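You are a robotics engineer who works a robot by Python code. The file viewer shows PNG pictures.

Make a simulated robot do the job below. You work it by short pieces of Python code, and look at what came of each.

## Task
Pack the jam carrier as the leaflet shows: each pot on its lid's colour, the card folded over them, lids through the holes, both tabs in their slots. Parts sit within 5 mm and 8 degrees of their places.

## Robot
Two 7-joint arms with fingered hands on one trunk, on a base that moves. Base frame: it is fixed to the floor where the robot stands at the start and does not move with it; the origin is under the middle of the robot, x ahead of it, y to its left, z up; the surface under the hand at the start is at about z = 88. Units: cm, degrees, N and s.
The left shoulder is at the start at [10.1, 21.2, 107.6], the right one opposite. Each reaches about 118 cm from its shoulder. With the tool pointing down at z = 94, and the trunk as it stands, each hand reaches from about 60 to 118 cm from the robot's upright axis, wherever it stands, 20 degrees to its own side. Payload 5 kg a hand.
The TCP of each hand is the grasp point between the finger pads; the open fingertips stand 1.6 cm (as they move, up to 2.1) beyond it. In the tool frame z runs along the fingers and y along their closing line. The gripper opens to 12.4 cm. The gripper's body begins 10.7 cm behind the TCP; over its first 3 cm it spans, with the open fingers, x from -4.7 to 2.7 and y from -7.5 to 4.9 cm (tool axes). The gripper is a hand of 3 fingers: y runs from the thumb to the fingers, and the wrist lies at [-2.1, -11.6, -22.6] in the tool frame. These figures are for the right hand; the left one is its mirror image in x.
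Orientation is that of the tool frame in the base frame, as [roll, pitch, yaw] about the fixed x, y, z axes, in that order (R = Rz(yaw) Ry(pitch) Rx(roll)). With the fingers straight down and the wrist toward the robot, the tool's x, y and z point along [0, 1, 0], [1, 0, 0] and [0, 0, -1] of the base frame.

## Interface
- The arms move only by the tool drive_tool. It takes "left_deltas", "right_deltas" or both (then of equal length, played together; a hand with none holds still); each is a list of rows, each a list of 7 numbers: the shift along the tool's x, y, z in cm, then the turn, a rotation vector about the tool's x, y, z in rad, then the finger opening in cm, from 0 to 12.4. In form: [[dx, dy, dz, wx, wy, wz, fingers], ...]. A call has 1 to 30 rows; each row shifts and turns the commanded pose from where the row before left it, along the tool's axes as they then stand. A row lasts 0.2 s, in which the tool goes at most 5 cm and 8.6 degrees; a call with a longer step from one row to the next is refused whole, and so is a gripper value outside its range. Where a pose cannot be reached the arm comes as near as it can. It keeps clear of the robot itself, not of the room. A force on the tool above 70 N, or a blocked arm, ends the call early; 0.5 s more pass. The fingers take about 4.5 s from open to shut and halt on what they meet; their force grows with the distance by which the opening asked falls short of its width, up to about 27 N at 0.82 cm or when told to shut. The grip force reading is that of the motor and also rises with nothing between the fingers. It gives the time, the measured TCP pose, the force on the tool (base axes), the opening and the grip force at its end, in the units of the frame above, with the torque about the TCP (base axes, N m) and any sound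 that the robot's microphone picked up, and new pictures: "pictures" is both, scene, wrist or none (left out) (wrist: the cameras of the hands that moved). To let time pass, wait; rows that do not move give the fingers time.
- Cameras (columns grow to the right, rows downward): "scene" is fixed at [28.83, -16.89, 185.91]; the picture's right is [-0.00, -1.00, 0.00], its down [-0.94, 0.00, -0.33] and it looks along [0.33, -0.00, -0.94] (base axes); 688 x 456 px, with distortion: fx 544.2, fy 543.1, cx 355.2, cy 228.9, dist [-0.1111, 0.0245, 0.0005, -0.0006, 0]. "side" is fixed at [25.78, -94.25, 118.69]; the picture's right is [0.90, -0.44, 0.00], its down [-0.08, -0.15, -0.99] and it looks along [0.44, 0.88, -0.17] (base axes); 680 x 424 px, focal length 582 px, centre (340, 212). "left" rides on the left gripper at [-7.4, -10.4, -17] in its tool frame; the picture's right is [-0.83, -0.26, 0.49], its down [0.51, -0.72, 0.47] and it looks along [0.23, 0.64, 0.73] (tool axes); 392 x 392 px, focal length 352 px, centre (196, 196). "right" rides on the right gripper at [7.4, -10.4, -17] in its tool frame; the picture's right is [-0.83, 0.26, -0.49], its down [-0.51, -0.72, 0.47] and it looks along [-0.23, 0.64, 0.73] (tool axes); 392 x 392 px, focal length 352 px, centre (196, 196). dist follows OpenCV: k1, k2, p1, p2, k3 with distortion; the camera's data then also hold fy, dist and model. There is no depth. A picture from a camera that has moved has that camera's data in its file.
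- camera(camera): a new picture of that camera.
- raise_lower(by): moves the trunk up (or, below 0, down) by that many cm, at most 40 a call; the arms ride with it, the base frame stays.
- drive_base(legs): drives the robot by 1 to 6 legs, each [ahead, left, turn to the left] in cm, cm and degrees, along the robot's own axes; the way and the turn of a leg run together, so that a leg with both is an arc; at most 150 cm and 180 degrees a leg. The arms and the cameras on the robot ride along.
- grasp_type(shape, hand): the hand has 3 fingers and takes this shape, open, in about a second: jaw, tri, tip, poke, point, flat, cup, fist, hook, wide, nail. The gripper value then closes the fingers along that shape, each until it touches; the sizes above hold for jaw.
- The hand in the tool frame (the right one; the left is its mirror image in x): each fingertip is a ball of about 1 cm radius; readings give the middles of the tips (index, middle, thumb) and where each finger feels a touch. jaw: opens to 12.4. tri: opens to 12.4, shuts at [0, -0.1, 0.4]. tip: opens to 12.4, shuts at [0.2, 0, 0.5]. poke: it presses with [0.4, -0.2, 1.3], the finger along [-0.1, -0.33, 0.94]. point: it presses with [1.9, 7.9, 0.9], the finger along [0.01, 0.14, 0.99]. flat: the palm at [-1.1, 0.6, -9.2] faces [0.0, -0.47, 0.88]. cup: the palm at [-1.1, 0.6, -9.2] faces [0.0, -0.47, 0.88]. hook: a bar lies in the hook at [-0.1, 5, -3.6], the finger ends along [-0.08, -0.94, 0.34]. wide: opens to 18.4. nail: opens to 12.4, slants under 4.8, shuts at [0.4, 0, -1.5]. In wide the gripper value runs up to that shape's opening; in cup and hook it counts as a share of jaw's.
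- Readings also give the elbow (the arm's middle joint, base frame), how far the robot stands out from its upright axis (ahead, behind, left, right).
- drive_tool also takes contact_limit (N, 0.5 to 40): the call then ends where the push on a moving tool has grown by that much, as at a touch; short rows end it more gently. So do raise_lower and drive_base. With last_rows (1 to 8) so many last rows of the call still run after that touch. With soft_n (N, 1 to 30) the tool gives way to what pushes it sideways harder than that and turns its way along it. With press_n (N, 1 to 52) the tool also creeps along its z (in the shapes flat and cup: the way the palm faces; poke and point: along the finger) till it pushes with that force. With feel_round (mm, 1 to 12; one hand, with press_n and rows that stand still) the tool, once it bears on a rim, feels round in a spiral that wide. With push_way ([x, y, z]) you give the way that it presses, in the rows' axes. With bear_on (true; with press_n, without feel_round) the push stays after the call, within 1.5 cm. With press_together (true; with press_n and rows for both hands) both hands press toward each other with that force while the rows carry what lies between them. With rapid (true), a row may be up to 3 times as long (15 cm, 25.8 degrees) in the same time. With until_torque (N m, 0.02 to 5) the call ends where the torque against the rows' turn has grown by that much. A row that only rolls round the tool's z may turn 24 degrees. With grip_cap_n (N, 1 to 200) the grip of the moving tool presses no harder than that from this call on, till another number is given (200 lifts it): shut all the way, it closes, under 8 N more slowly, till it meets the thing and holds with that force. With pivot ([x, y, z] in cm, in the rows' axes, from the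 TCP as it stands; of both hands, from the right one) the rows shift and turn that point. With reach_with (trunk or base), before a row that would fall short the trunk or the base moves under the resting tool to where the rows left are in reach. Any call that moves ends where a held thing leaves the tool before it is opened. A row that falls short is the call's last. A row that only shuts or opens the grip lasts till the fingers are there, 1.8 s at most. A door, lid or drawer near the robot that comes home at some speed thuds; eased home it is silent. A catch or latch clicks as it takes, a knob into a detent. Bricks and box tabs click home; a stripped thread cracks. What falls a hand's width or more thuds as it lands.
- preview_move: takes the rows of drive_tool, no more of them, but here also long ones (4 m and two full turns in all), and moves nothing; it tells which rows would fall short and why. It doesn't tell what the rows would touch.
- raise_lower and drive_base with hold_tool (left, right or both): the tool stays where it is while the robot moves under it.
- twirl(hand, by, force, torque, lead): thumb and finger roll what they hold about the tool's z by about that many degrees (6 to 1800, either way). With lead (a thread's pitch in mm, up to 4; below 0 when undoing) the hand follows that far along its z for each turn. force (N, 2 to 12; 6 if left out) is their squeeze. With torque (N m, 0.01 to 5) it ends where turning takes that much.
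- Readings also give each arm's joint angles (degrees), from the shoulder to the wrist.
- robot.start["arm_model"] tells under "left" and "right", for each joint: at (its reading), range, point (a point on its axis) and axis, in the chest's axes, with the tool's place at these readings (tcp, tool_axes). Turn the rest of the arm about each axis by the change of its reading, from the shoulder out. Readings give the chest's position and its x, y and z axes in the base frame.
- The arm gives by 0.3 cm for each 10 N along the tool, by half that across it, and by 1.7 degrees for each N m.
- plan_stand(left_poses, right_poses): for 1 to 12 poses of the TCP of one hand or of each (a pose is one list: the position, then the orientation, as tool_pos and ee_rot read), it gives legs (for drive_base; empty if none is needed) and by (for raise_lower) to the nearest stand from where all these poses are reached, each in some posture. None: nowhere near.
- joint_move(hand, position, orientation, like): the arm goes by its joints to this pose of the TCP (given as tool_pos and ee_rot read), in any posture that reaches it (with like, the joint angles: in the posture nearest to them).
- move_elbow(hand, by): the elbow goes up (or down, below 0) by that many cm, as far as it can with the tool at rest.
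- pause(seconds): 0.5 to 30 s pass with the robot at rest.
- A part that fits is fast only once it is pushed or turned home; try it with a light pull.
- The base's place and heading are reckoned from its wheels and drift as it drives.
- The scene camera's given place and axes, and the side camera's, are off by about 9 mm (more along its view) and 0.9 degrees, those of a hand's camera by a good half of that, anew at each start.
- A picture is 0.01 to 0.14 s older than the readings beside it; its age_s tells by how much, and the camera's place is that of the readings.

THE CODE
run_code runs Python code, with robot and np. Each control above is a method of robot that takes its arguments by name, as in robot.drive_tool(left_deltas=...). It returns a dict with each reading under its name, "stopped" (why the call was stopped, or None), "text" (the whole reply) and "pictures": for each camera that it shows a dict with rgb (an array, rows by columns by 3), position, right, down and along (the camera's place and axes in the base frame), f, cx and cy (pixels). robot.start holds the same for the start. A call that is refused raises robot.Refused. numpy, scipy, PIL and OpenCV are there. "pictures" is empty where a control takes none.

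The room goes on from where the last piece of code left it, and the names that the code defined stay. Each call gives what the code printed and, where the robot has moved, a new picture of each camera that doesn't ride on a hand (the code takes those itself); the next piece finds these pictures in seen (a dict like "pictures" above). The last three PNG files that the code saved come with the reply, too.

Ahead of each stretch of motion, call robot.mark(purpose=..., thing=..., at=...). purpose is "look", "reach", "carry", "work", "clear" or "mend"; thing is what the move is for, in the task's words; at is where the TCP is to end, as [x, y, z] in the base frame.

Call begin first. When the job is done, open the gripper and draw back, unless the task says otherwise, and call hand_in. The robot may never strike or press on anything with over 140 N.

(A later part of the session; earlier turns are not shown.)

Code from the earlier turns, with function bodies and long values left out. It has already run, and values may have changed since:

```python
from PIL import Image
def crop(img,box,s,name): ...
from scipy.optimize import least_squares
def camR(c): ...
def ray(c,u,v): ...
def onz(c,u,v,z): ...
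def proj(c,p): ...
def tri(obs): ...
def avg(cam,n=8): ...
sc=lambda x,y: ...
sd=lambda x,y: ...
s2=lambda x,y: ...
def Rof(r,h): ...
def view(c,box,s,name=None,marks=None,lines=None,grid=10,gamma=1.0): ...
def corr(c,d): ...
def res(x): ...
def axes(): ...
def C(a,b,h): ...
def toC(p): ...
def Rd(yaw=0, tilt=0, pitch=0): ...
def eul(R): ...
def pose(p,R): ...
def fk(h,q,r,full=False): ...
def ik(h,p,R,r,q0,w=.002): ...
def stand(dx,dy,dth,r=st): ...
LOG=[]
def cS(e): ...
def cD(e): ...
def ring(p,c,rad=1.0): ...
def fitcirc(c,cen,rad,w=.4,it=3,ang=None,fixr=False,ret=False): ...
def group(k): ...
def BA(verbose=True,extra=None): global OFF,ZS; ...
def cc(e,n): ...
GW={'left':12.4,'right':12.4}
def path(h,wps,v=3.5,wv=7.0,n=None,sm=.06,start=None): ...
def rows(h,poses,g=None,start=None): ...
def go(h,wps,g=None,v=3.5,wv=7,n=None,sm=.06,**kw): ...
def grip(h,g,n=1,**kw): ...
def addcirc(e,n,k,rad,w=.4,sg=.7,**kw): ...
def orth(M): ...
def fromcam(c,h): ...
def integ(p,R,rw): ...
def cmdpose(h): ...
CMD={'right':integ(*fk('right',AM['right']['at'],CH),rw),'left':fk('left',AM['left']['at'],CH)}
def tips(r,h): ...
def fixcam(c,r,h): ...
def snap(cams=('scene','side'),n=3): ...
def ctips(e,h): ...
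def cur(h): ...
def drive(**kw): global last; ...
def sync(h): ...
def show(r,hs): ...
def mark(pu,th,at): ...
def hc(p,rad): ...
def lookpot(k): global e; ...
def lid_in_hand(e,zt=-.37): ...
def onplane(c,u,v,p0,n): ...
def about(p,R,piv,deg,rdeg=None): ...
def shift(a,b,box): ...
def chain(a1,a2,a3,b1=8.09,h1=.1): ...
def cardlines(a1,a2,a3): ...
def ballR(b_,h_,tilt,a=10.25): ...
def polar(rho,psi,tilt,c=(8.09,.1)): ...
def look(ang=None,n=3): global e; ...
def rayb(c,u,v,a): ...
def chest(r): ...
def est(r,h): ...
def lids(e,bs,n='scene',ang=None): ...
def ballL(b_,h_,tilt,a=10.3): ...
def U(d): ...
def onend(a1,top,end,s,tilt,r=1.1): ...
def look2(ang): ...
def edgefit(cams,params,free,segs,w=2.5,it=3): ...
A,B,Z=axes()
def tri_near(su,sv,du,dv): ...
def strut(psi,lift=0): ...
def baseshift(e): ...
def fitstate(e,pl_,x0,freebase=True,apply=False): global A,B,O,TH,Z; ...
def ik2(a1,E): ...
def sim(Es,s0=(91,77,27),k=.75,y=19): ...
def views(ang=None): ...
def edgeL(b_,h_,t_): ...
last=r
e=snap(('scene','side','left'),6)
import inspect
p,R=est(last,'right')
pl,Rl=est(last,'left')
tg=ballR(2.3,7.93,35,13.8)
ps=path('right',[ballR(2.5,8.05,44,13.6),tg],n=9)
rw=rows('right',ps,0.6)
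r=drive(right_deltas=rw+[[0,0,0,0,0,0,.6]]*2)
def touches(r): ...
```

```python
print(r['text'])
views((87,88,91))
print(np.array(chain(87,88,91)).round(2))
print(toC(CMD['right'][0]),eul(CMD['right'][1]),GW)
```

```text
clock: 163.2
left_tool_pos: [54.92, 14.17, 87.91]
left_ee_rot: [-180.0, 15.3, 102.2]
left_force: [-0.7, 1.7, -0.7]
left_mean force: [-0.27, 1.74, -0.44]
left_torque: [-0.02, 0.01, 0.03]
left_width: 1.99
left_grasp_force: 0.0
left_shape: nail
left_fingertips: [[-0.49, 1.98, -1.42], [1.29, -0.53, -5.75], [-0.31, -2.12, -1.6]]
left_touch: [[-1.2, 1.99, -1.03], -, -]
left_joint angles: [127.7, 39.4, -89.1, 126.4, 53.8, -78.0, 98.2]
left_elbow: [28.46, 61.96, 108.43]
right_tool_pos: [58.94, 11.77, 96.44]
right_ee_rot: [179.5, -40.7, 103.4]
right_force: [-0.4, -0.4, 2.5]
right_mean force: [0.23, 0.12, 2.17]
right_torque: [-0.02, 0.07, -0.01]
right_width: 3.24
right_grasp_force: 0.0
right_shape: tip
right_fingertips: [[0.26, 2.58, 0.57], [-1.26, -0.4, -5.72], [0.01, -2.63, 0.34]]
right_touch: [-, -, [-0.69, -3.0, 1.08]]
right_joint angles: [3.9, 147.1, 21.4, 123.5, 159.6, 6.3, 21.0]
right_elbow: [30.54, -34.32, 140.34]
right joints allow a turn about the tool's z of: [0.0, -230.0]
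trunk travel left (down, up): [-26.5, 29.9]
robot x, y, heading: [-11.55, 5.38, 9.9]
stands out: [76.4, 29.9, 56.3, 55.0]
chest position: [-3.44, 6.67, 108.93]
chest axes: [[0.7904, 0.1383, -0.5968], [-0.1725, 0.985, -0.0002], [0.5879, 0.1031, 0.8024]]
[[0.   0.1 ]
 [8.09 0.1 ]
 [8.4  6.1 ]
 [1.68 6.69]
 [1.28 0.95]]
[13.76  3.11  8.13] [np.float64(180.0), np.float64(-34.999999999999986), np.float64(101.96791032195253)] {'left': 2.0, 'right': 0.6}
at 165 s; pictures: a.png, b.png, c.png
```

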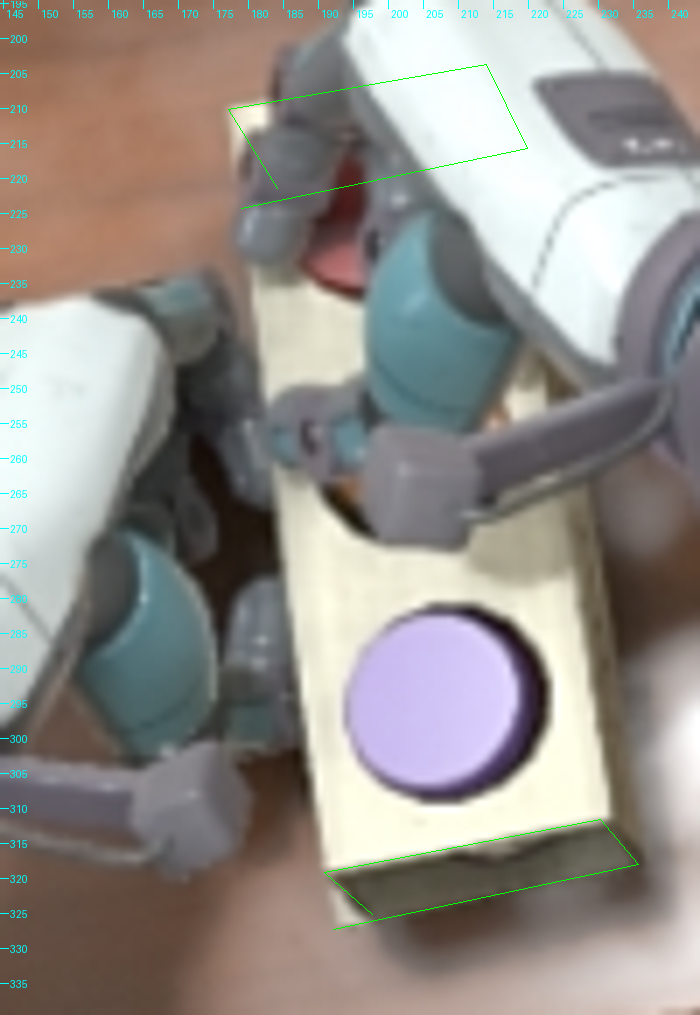

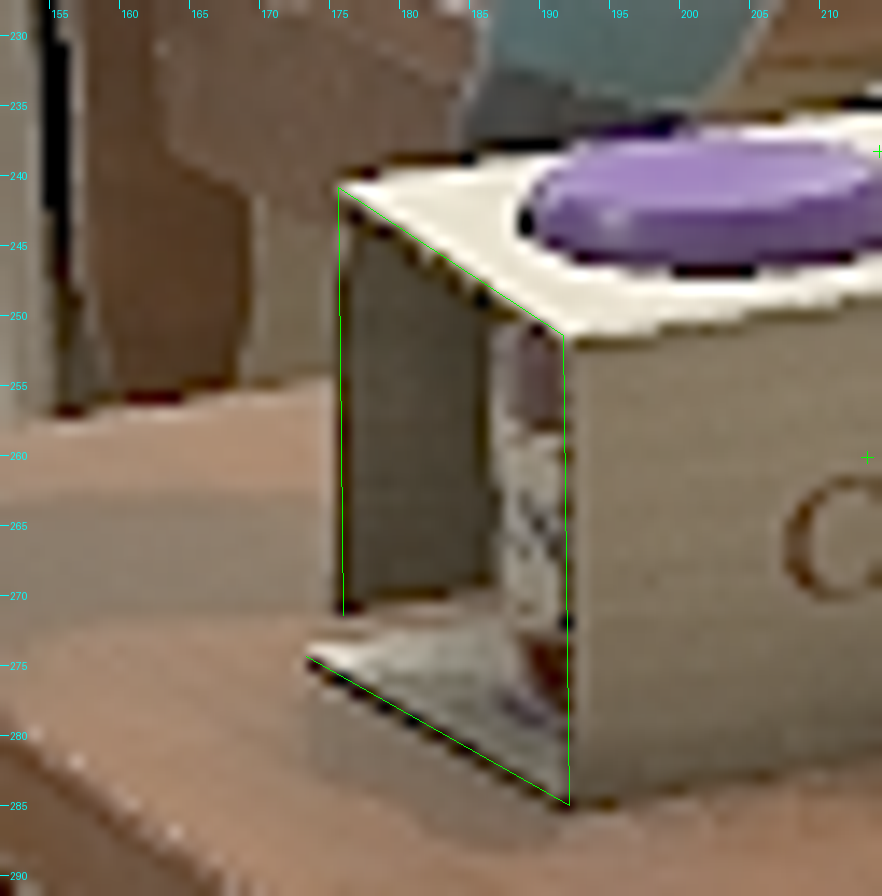

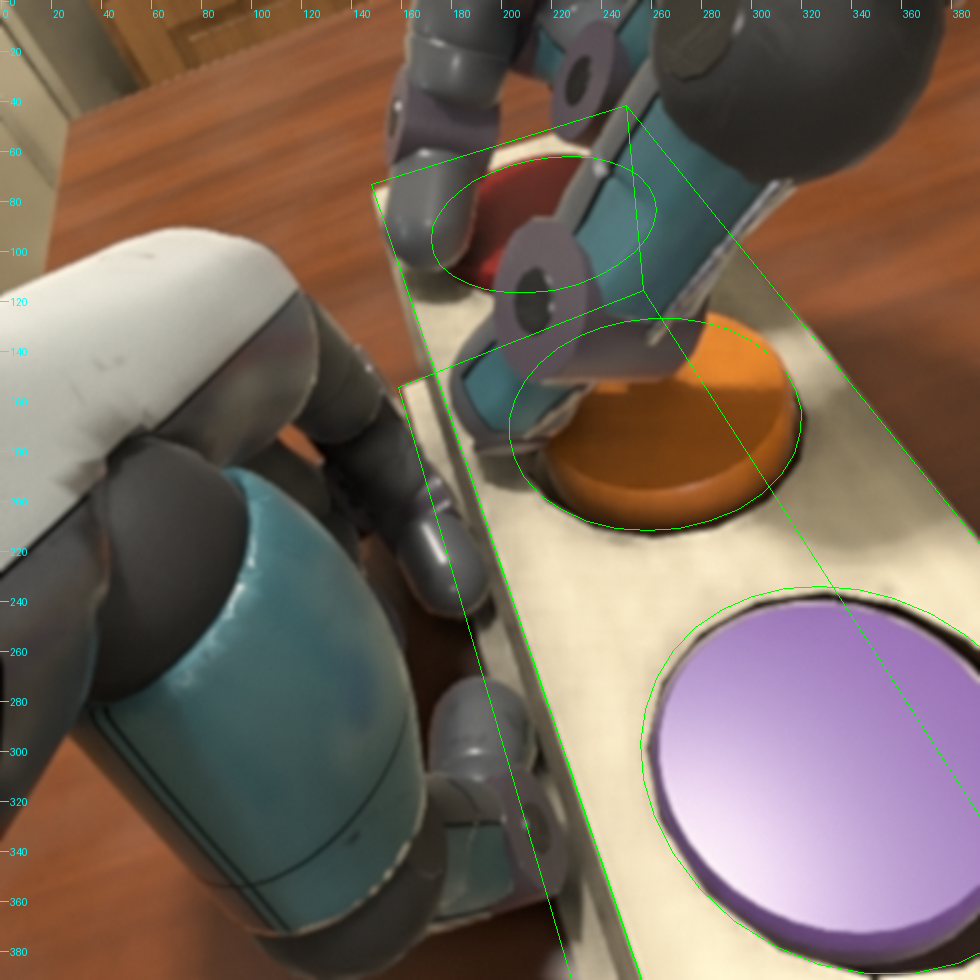

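```python
def ray_(c,uv):
    f=lambda x:proj(c,np.array([c['position']+30*(np.array(c['along'])+x[0]*np.array(c['right'])+x[1]*np.array(c['down']))]))[0]-uv
    x=least_squares(f,[0,0]).x;d=np.array(c['along'])+x[0]*np.array(c['right'])+x[1]*np.array(c['down']);return np.array(c['position']),d/np.linalg.norm(d)
def tri_(ee,obs):
    cs={n:cc(ee,n) for n,_ in obs}
    o=least_squares(lambda x:np.concatenate([proj(cs[n],np.array([x]))[0]-uv for n,uv in obs]),C(12,4,9));p,R=est(ee['r'],'right')
    print('card',toC(o.x),'tool',(R.T@(o.x-p)).round(2),o.fun.round(1));return o.x
e50=LOG[-2]
tri_(e,[('left',(212,120)),('scene',(189.3,256.8)),('right',(197,318))])
tri_(e50,[('left',(222,120)),('scene',(189.3,257.5)),('right',(197,318))])
tri_(e50,[('left',(241,41)),('scene',(200,231))])
tri_(e50,[('side',(274,221.5)),('scene',(203,221))])
print([ (j['range']) for j in robot.start['arm_model']['right']['joints']] if 'joints' in robot.start['arm_model']['right'] else robot.start['arm_model']['right'])
view(cc(e,'side'),(190,185,290,265),11,'a.png',ctips(e,'right'),None,grid=5,gamma=.6)
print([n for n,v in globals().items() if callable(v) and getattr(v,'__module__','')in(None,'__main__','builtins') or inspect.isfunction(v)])
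```

```text
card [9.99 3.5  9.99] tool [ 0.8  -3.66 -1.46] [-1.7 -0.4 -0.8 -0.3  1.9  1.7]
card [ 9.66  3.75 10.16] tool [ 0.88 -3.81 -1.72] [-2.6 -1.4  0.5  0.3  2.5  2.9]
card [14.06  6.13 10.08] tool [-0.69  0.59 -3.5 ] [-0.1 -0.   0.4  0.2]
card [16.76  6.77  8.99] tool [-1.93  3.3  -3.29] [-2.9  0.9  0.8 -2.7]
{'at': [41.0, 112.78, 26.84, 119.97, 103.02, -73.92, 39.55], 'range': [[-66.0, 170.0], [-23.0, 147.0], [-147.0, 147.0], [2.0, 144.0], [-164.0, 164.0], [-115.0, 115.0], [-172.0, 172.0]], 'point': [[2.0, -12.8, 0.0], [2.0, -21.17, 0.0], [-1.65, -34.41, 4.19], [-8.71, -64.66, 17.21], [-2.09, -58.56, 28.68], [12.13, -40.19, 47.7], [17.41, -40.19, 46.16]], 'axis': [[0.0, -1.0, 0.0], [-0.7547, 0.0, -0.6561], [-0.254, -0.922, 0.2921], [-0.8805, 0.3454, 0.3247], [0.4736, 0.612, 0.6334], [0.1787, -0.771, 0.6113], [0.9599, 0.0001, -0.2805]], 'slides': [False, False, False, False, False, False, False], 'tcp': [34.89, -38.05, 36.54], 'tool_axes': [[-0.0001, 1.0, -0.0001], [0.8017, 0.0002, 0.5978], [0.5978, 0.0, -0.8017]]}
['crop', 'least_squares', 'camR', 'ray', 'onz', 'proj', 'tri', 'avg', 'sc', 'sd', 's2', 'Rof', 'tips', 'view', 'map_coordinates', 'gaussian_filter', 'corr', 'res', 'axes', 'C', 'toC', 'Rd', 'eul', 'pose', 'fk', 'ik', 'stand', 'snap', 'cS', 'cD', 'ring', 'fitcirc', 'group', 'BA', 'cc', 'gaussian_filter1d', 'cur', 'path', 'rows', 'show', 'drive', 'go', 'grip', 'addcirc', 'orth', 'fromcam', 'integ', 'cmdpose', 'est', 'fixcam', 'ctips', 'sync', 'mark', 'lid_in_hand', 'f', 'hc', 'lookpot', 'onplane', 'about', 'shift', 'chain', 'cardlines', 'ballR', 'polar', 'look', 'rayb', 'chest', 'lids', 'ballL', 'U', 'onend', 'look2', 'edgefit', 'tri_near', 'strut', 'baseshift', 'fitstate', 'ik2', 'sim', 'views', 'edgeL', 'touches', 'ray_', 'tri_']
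at 165 s; pictures: a.png
```

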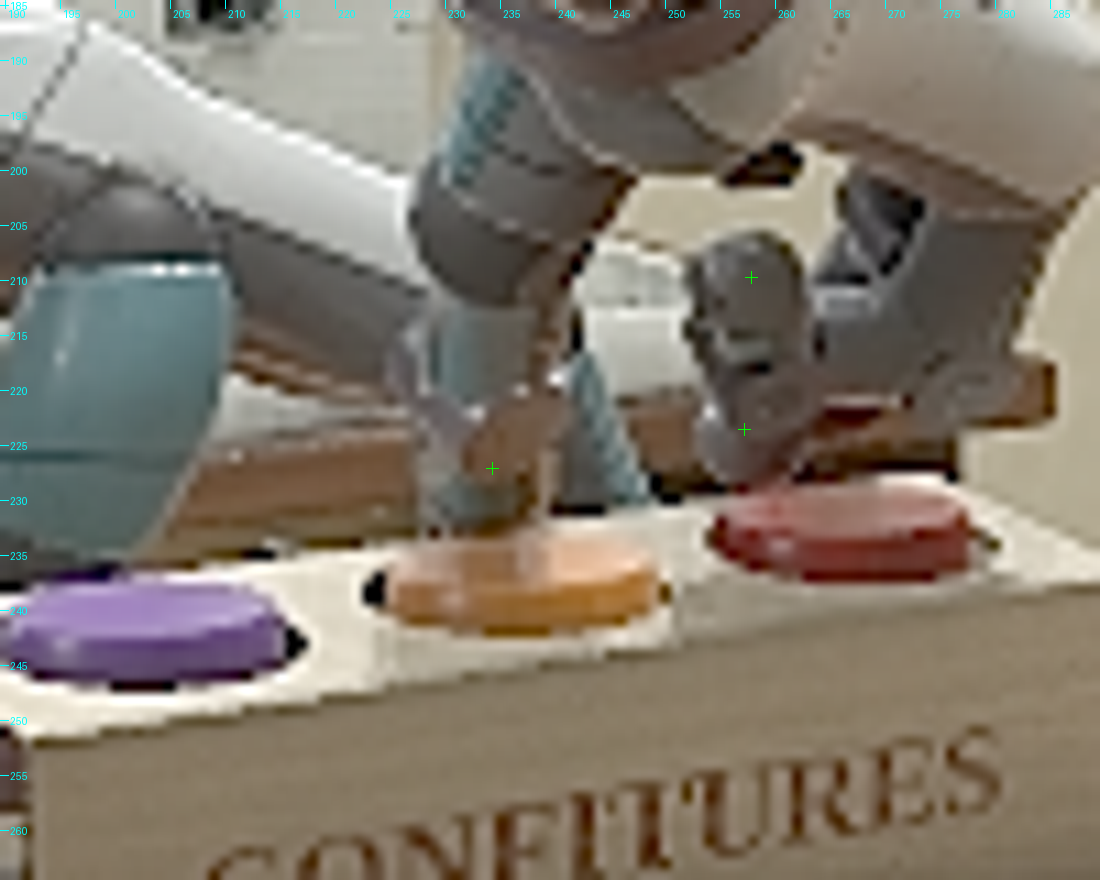

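```python
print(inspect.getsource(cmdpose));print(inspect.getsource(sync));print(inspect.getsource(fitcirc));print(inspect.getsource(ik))
cp=cmdpose('right');print(toC(cp[0]),eul(cp[1]),cp[2:])
def lidfit(ee,n,a_,b_,ang=None,h_=7.0,tol=.3):
    try:
        f=fitcirc(cc(ee,n),C(a_,b_,h_),2.14,tol,fixr=True,ang=ang);print(n,toC(f[0]),f[2]);return f[0]
    except Exception as ex: print('no fit',ex)
ims=[]
for ee in (e50,e):
    L=[ring(C(10.12,4.86,7.0),2.14),ring(C(3.56,4.9,7.0),2.14),ring(C(16.71,4.91,7.0),2.14)]
    ims.append(view(cc(ee,'left'),(160,50,392,392),3,None,None,L,grid=20,gamma=.8))
Image.fromarray(np.hstack(ims)).save('a.png')
```

```text
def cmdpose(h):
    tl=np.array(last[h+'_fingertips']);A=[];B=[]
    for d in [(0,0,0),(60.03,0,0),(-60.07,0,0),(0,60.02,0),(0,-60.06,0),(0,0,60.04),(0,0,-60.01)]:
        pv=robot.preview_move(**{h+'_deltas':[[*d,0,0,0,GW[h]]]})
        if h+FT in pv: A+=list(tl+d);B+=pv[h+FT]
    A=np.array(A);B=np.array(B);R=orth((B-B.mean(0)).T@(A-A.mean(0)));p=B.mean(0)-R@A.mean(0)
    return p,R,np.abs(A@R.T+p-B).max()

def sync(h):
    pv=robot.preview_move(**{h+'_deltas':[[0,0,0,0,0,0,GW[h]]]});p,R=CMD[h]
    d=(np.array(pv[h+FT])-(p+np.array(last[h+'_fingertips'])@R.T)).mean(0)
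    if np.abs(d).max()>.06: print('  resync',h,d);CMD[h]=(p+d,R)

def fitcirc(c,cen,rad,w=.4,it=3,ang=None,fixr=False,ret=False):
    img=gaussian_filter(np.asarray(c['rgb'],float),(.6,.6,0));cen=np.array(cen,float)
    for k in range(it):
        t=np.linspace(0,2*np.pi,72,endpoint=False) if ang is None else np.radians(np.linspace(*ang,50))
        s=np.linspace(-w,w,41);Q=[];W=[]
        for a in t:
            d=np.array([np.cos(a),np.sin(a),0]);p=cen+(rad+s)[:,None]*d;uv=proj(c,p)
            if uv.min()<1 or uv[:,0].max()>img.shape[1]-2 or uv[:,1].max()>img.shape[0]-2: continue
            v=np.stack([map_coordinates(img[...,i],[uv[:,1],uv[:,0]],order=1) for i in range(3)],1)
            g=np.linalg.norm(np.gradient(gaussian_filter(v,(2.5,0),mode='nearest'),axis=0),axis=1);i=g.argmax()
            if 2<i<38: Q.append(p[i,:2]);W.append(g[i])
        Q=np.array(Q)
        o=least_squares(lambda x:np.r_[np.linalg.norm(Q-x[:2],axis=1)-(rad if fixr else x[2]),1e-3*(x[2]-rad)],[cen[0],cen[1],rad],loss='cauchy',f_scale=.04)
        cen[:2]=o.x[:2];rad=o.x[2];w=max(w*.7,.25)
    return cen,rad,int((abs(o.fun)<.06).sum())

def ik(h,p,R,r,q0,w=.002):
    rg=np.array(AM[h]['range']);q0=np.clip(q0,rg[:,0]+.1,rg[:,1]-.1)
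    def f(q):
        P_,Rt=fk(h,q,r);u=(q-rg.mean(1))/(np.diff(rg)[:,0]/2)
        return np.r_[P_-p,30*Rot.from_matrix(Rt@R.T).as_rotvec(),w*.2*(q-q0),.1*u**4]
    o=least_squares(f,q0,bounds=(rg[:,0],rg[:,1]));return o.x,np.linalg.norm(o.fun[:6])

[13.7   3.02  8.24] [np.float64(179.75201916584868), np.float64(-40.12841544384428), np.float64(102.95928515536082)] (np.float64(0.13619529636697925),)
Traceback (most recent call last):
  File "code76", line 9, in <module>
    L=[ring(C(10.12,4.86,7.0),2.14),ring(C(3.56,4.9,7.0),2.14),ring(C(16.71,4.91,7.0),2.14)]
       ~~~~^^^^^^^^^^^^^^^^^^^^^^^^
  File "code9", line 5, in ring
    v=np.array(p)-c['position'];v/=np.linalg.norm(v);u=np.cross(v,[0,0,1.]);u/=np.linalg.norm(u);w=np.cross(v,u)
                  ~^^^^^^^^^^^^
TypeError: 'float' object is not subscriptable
at 166 s; pictures: scene, side
```

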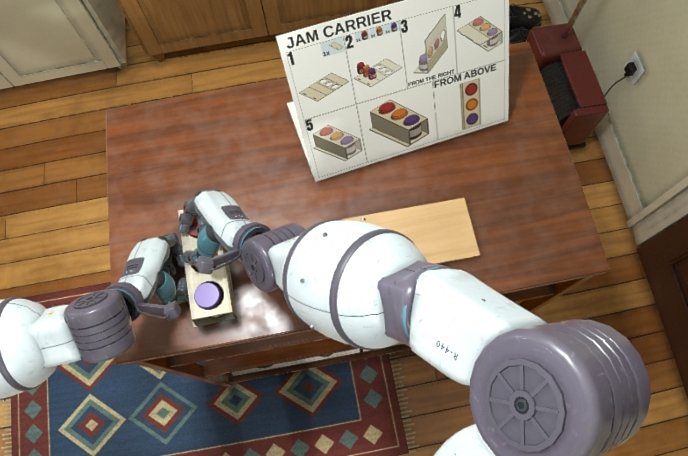

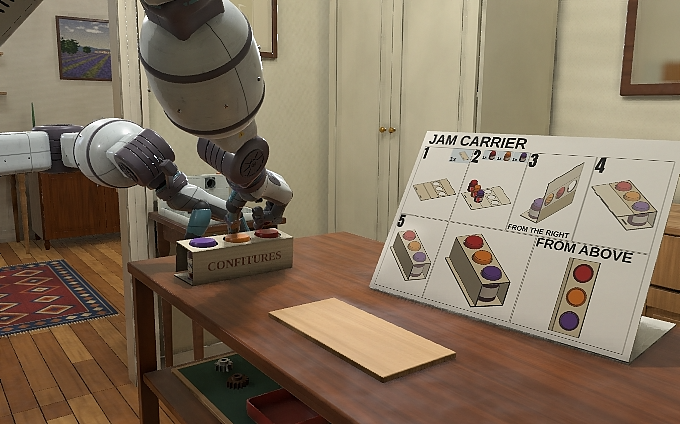

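```python
CMD['right']=cp[:2]
def circ(p,r_): return [p+r_*np.array([np.cos(t),np.sin(t),0]) for t in np.linspace(0,2*np.pi,49)]
ims=[]
for ee in (e50,e):
    L=[circ(C(10.12,4.86,7.0),2.14),circ(C(3.56,4.9,7.0),2.14),circ(C(16.71,4.91,7.0),2.14)]
    ims.append(view(cc(ee,'left'),(160,50,392,392),3,None,None,L,grid=20,gamma=.8))
Image.fromarray(np.hstack(ims)).save('a.png')
ims=[]
for ee in (e50,e):
    ims.append(view(cc(ee,'side'),(180,215,290,255),12,None,None,L,grid=5,gamma=.8))
Image.fromarray(np.vstack(ims)).save('b.png')
```

```text
at 166 s; pictures: a.png, b.png
```

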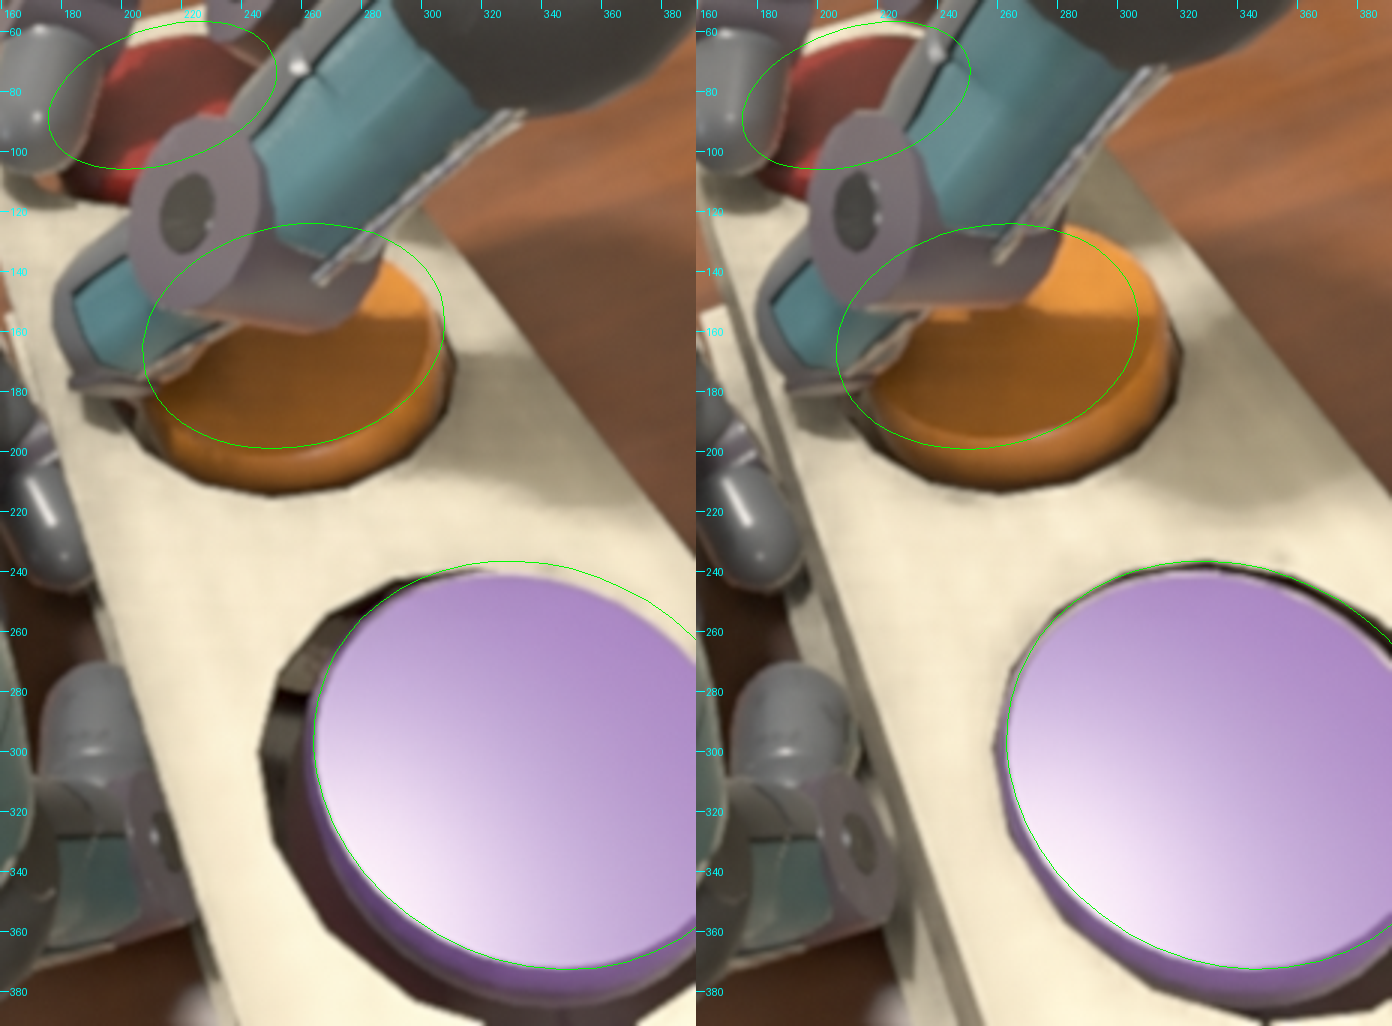

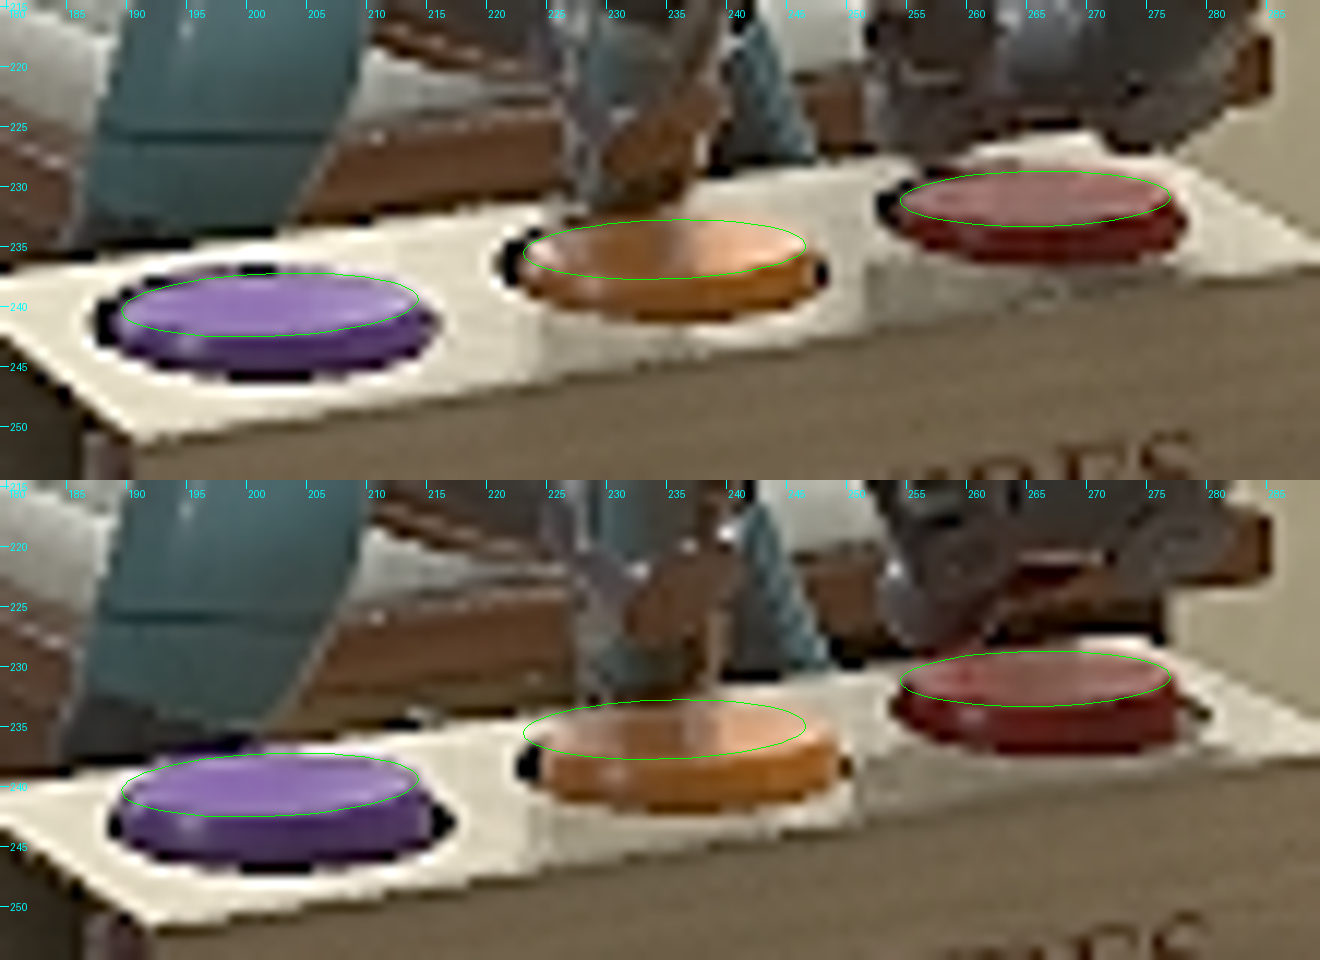

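```python
p,R=CMD['right'];print(toC(p+R@[.05,0,.45]))
mark('work','card top, tabs into their slots',ballR(2.3,7.2,45,13.5)[0])
ps1=path('right',[(p+.55*Z,R)],n=3)
ps2=path('right',[ballR(2.5,8.45,45,13.5)],n=6,start=ps1[-1])
ps3=path('right',[ballR(2.5,8.0,45,13.5)],n=3,start=ps2[-1])
rw=rows('right',ps1+ps2+ps3,[3.3,3.3]+[0.2]*10)
print(robot.preview_move(right_deltas=rw)['text'][:200])
r=drive(right_deltas=rw+[[0,0,0,0,0,0,.2]])
show(r,['left']);touches(r)
look2((86.5,88.5,90))
```

```text
[13.7   2.69  7.93]
every row is in reach
right fingertips at the last pose, as now bent (base frame): [[61.1, 13.1, 96.1], [59.3, 7.1, 99.5], [55.9, 11.6, 96.2]]
t 169.1 stopped: None {'left_touch': [[-1.31, 2.01, -1.06], None, None]}
  right [58.73 11.98 96.41] card [13.55  2.84  8.36] lag [0.05 0.02 0.08] [179.9 -45.  102.2] F [-0.5, -0.3, 1.7] T [-0.01, 0.03, 0.01] w 0.01 3.1 [[0.38, 0.46, 0.49], [-1.25, -0.41, -5.77], [0.03, -1.05, 0.4]] [2.4, 144.9, 22.0, 123.9, 148.6, 8.1, 32.8]
t 169.1 stopped: None {'left_touch': [[-1.31, 2.01, -1.06], None, None]}
  left [54.88 14.1  87.92] card [10.22 -0.03 -0.13] lag [ 0.01 -0.01  0.03] [180.   15.3 102.2] F [0.7, 1.0, -0.5] T [-0.03, 0.0, 0.03] w 1.99 0.1 [[-0.49, 1.98, -1.42], [1.29, -0.53, -5.75], [-0.31, -2.12, -1.6]] [127.7, 39.4, -89.1, 126.4, 53.8, -78.0, 98.2]
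left touch [array([12.24,  0.95,  1.24])] tips [array([12.2 ,  0.07,  1.37]), array([ 8.1 , -0.14,  1.49])]
right touch [] tips [array([14.01,  2.23,  8.28]), array([12.5 ,  2.54,  8.1 ])]
at 171 s; pictures: scene, side, a.png, b.png, c.png
```

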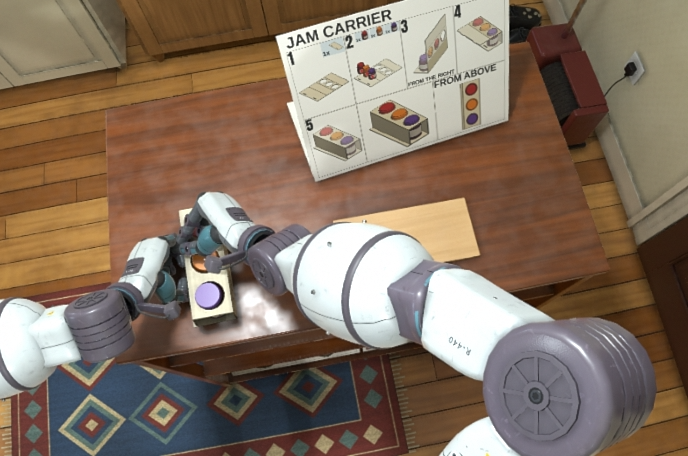

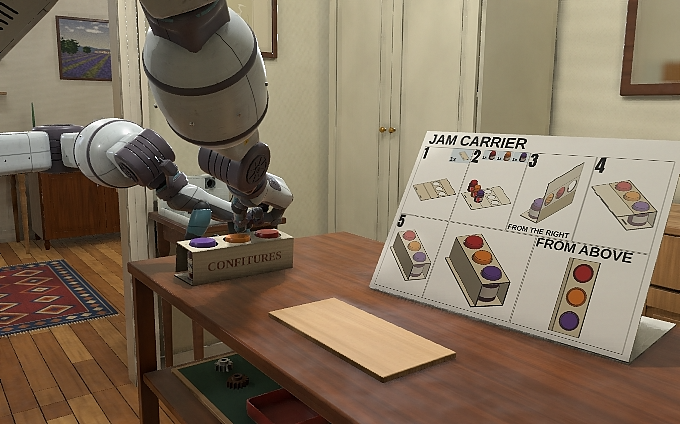

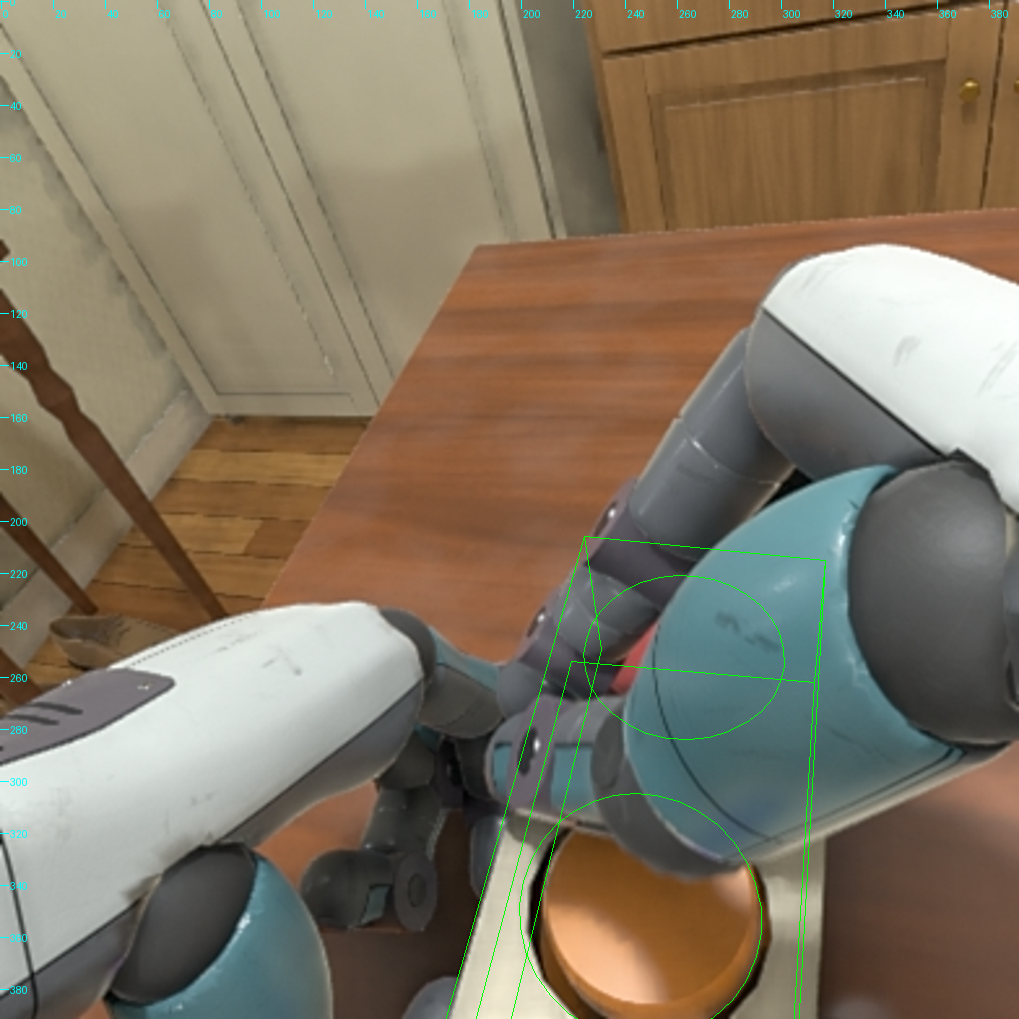

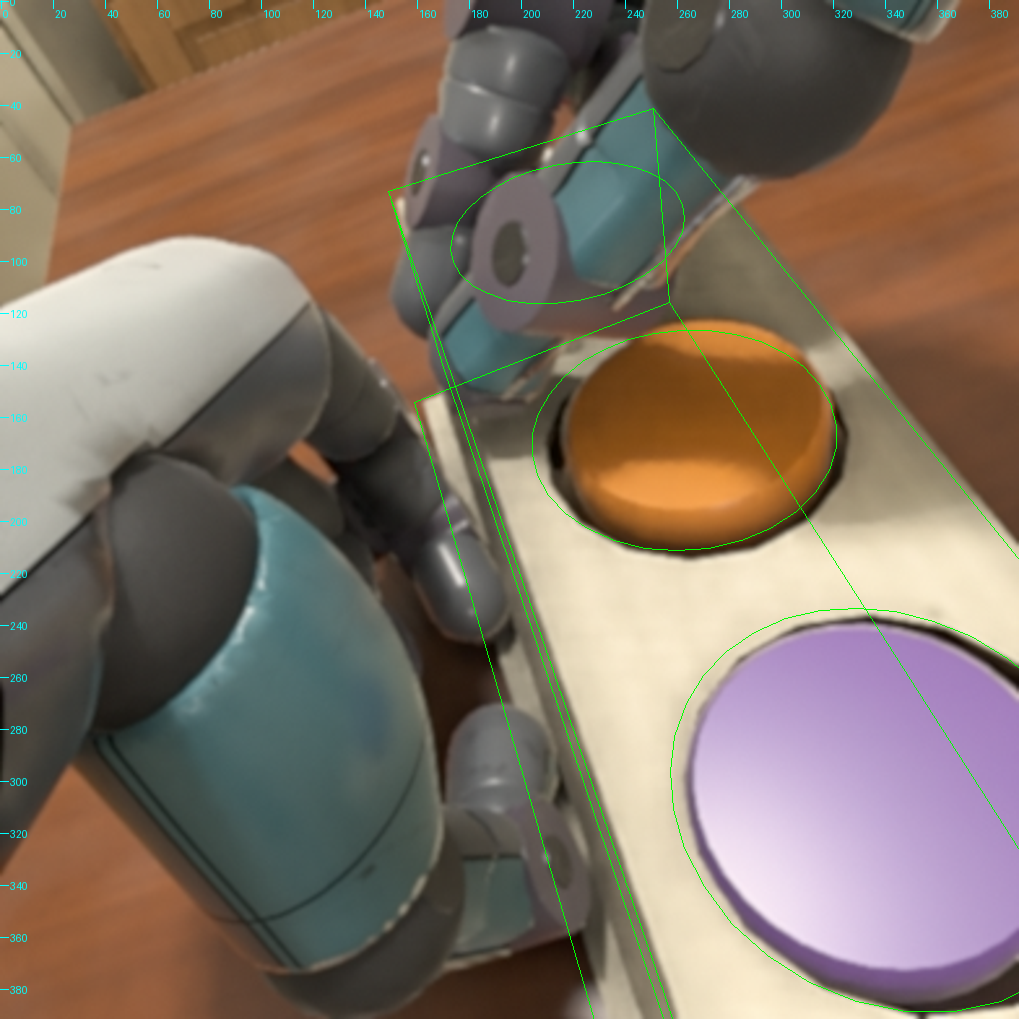

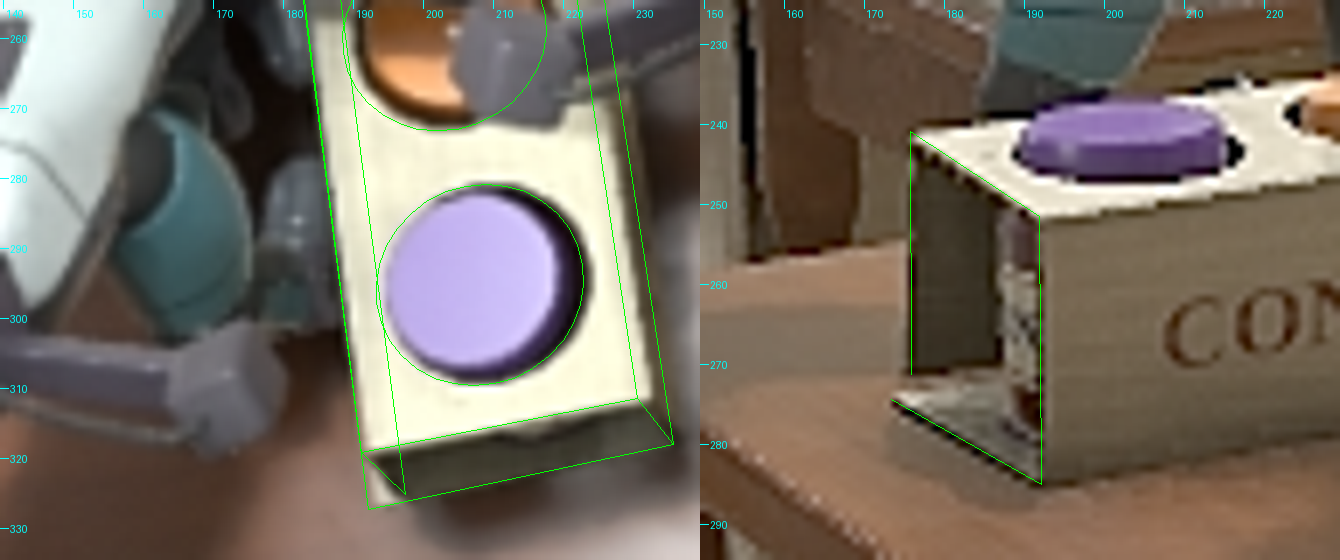

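```python
e=snap(('scene','side','left'),8)
slots=[[C(3.1,1.08,.2),C(6.4,1.08,.2),C(6.4,1.46,.2),C(3.1,1.46,.2),C(3.1,1.08,.2)],[C(14.1,1.08,.2),C(17.4,1.08,.2),C(17.4,1.46,.2),C(14.1,1.46,.2),C(14.1,1.08,.2)],[C(0,0,.2),C(20.4,0,.2)]]
im=np.hstack([view(cc(e,'left'),(135,60,275,392),3.2,None,None,None,grid=10,gamma=.8),view(cc(e,'left'),(135,60,275,392),3.2,None,None,slots,grid=10,gamma=.8)]);Image.fromarray(im).save('a.png')
view(cc(e,'scene'),(170,195,245,340),7,'b.png',None,None,grid=5,gamma=.8)
view(cc(e,'side'),(160,232,210,292),16,'c.png',None,None,grid=5,gamma=.6)
```

```text
at 171 s; pictures: a.png, b.png, c.png
```

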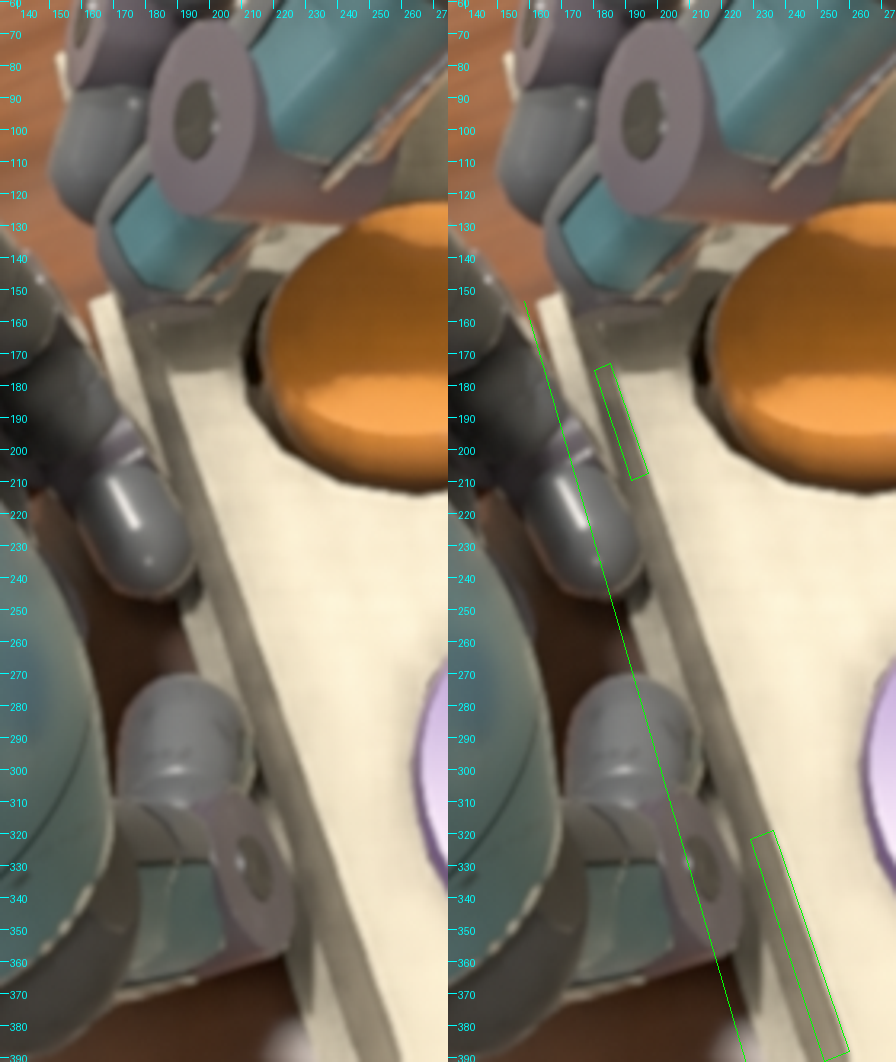

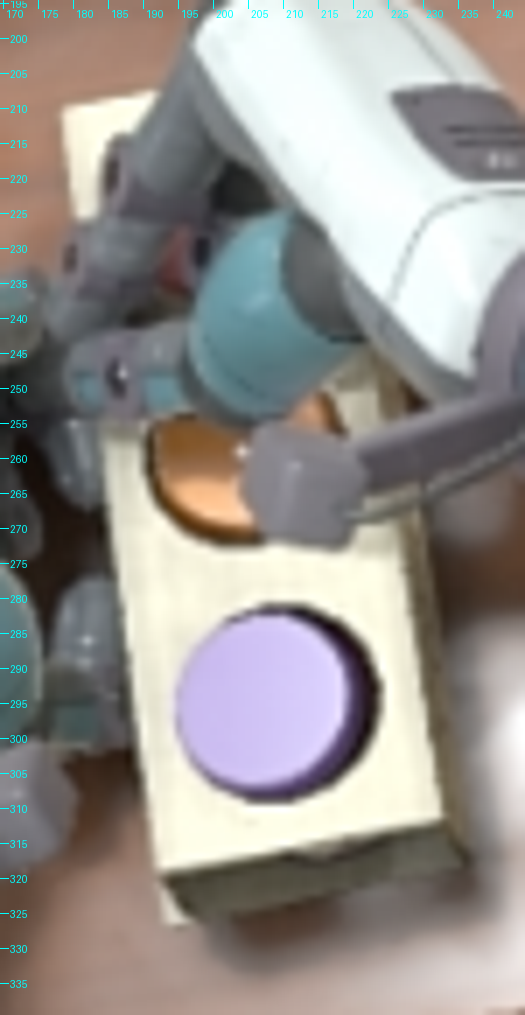

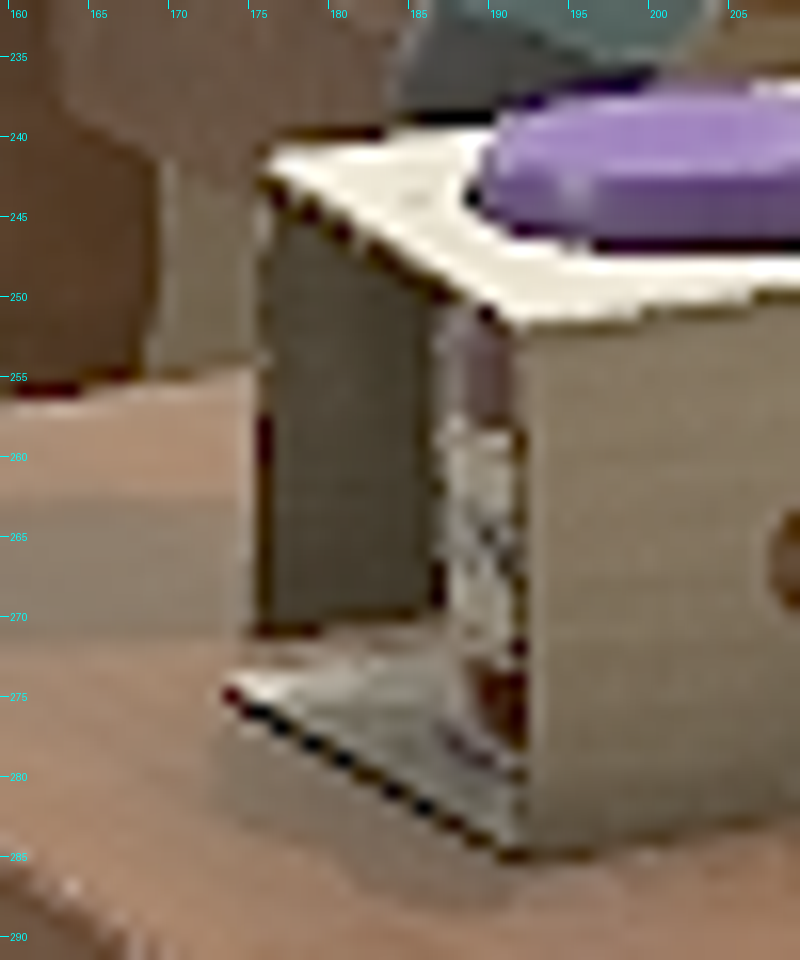

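```python
pl_=[('scene',0,0,(192.5,326.4)),('scene',0,1,(236.2,317.8)),('scene',0,2,(232.7,311.2)),('scene',0,3,(191.8,318.8)),('scene',20.4,3,(178.3,209.6)),
('side',0,0,(173.3,274.2)),('side',0,1,(192.3,285)),('side',0,2,(192.3,251.3)),('side',0,3,(176,241.3)),('side',0,4,(175.2,271)),
('left',20.4,0,(161.5,153.2)),('left',20.4,3,(151,76))]
an=fitstate(e,pl_,(86,89,89))
view(cc(e,'side'),(262,222,312,282),16,'c.png',None,cardlines(*an),grid=5,gamma=.6)
```

```text
base [ 0.03  0.05 -0.16] angles [85.23 90.78 84.05] [ 85.23 176.01 260.06] pts [[8.59, 6.09], [1.86, 6.56], [0.86, 0.89]] res [-0.5  1.3  0.5  0.3 -1.3 -0.2  0.3  0.1  0.2  0.7  0.6 -0.6  0.3  1.2  0.5  0.4  0.4  0.1 -0.1  0.2 -0.7 -0.1  0.3 -1.4]
at 171 s; pictures: c.png
```

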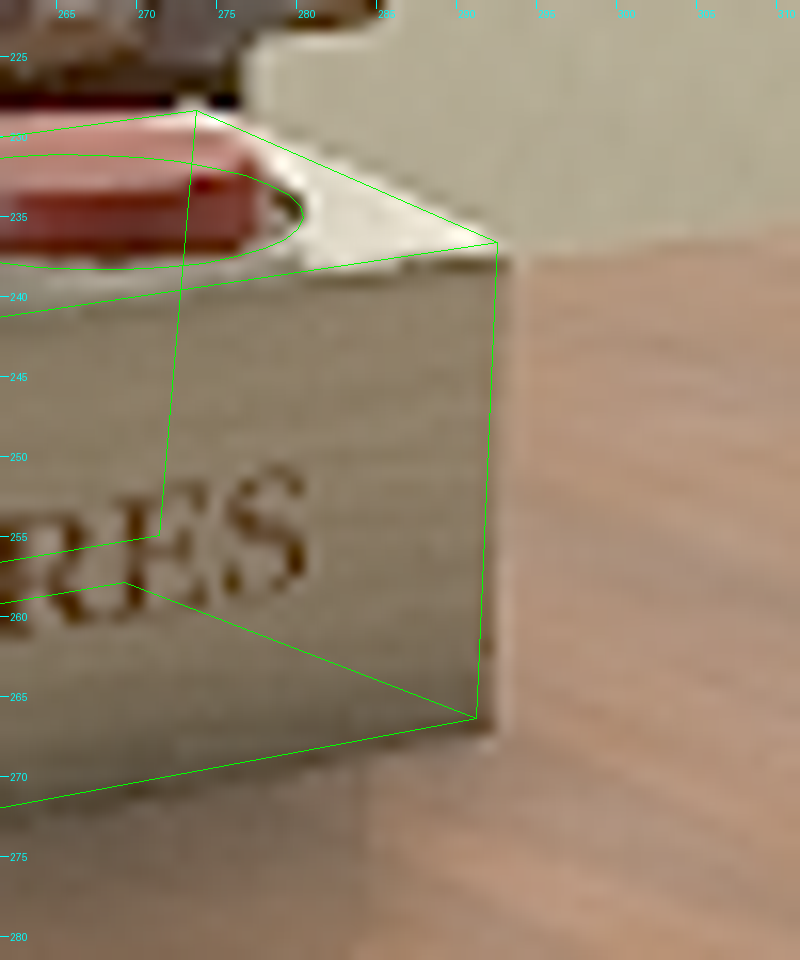

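```python
mark('work','card top, tabs into their slots',ballR(2.35,7.3,45,13.5)[0])
pL=path('left',[ballL(0.35,1.47,-15,10.2)],n=5);pL=pL+[pL[-1]]*6
pR=path('right',[ballR(2.6,7.75,45,13.5),ballR(2.35,7.33,45,13.5)],n=8);pR=pR+[pR[-1]]*3
rl,rr=rows('left',pL),rows('right',pR)
print(robot.preview_move(left_deltas=rl,right_deltas=rr)['text'][:120])
r=drive(left_deltas=rl,right_deltas=rr);touches(r)
def chk(n=6):
    global e
    e=snap(('scene','side','left'),n)
    view(cc(e,'left'),(130,50,392,392),3,'a.png',None,None,grid=10,gamma=.8)
    im=np.hstack([np.array(view(cc(e,'scene'),(170,200,245,335),7,None,None,None,grid=5,gamma=.8))[:944],np.array(view(cc(e,'side'),(165,232,205,292),16,None,None,None,grid=5,gamma=.6))[:944]]);Image.fromarray(im).save('b.png')
chk()
```

```text
every row is in reach
left fingertips at the last pose, as now bent (base frame): [[56.9, 13.9, 89.5], [53.9, 16.2, 93.2
  resync left [ 0.02 -0.    0.07]
  resync right [-0.08  0.26 -0.16]
t 173.4 stopped: None {'left_mean force': [-0.11, 2.98, 0.07], 'left_touch': [[-1.16, 1.95, -1.03], None, [-1.07, -1.53, -0.61]], 'right_mean force': [-0.22, -1.17, 5.17], 'right_touch': [None, None, [-0.86, -1.21, 1.2]]}
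  left [55.   13.71 88.06] card [10.26  0.39  0.01] lag [0.03 0.05 0.01] [180.   15.4 102.2] F [-0.5, 2.9, 1.8] T [-0.05, 0.0, -0.03] w 1.99 0.0 [[-0.45, 1.96, -1.55], [1.29, -0.53, -5.75], [-0.3, -2.07, -1.58]] [127.6, 38.9, -88.9, 126.1, 53.8, -78.2, 98.3]
  right [58.68 12.19 95.85] card [13.54  2.63  7.8 ] lag [ 0.1  -0.18  0.35] [179.9 -45.  102.2] F [2.1, 0.3, 3.6] T [0.02, 0.0, 0.01] w 0.85 0.0 [[0.56, 1.17, 0.66], [-1.23, -0.43, -6.62], [0.01, -1.15, 0.07]] [1.8, 145.3, 21.9, 124.0, 148.5, 9.0, 32.9]
left touch [array([12.21,  1.22,  1.31]), array([8.73, 1.26, 0.88])] tips [array([12.22,  0.4 ,  1.63]), array([8.19, 0.26, 1.61])]
right touch [array([12.33,  2.39,  6.34])] tips [array([14.71,  1.76,  7.73]), array([12.39,  2.57,  7.75])]
at 174 s; pictures: scene, side, a.png, b.png
```

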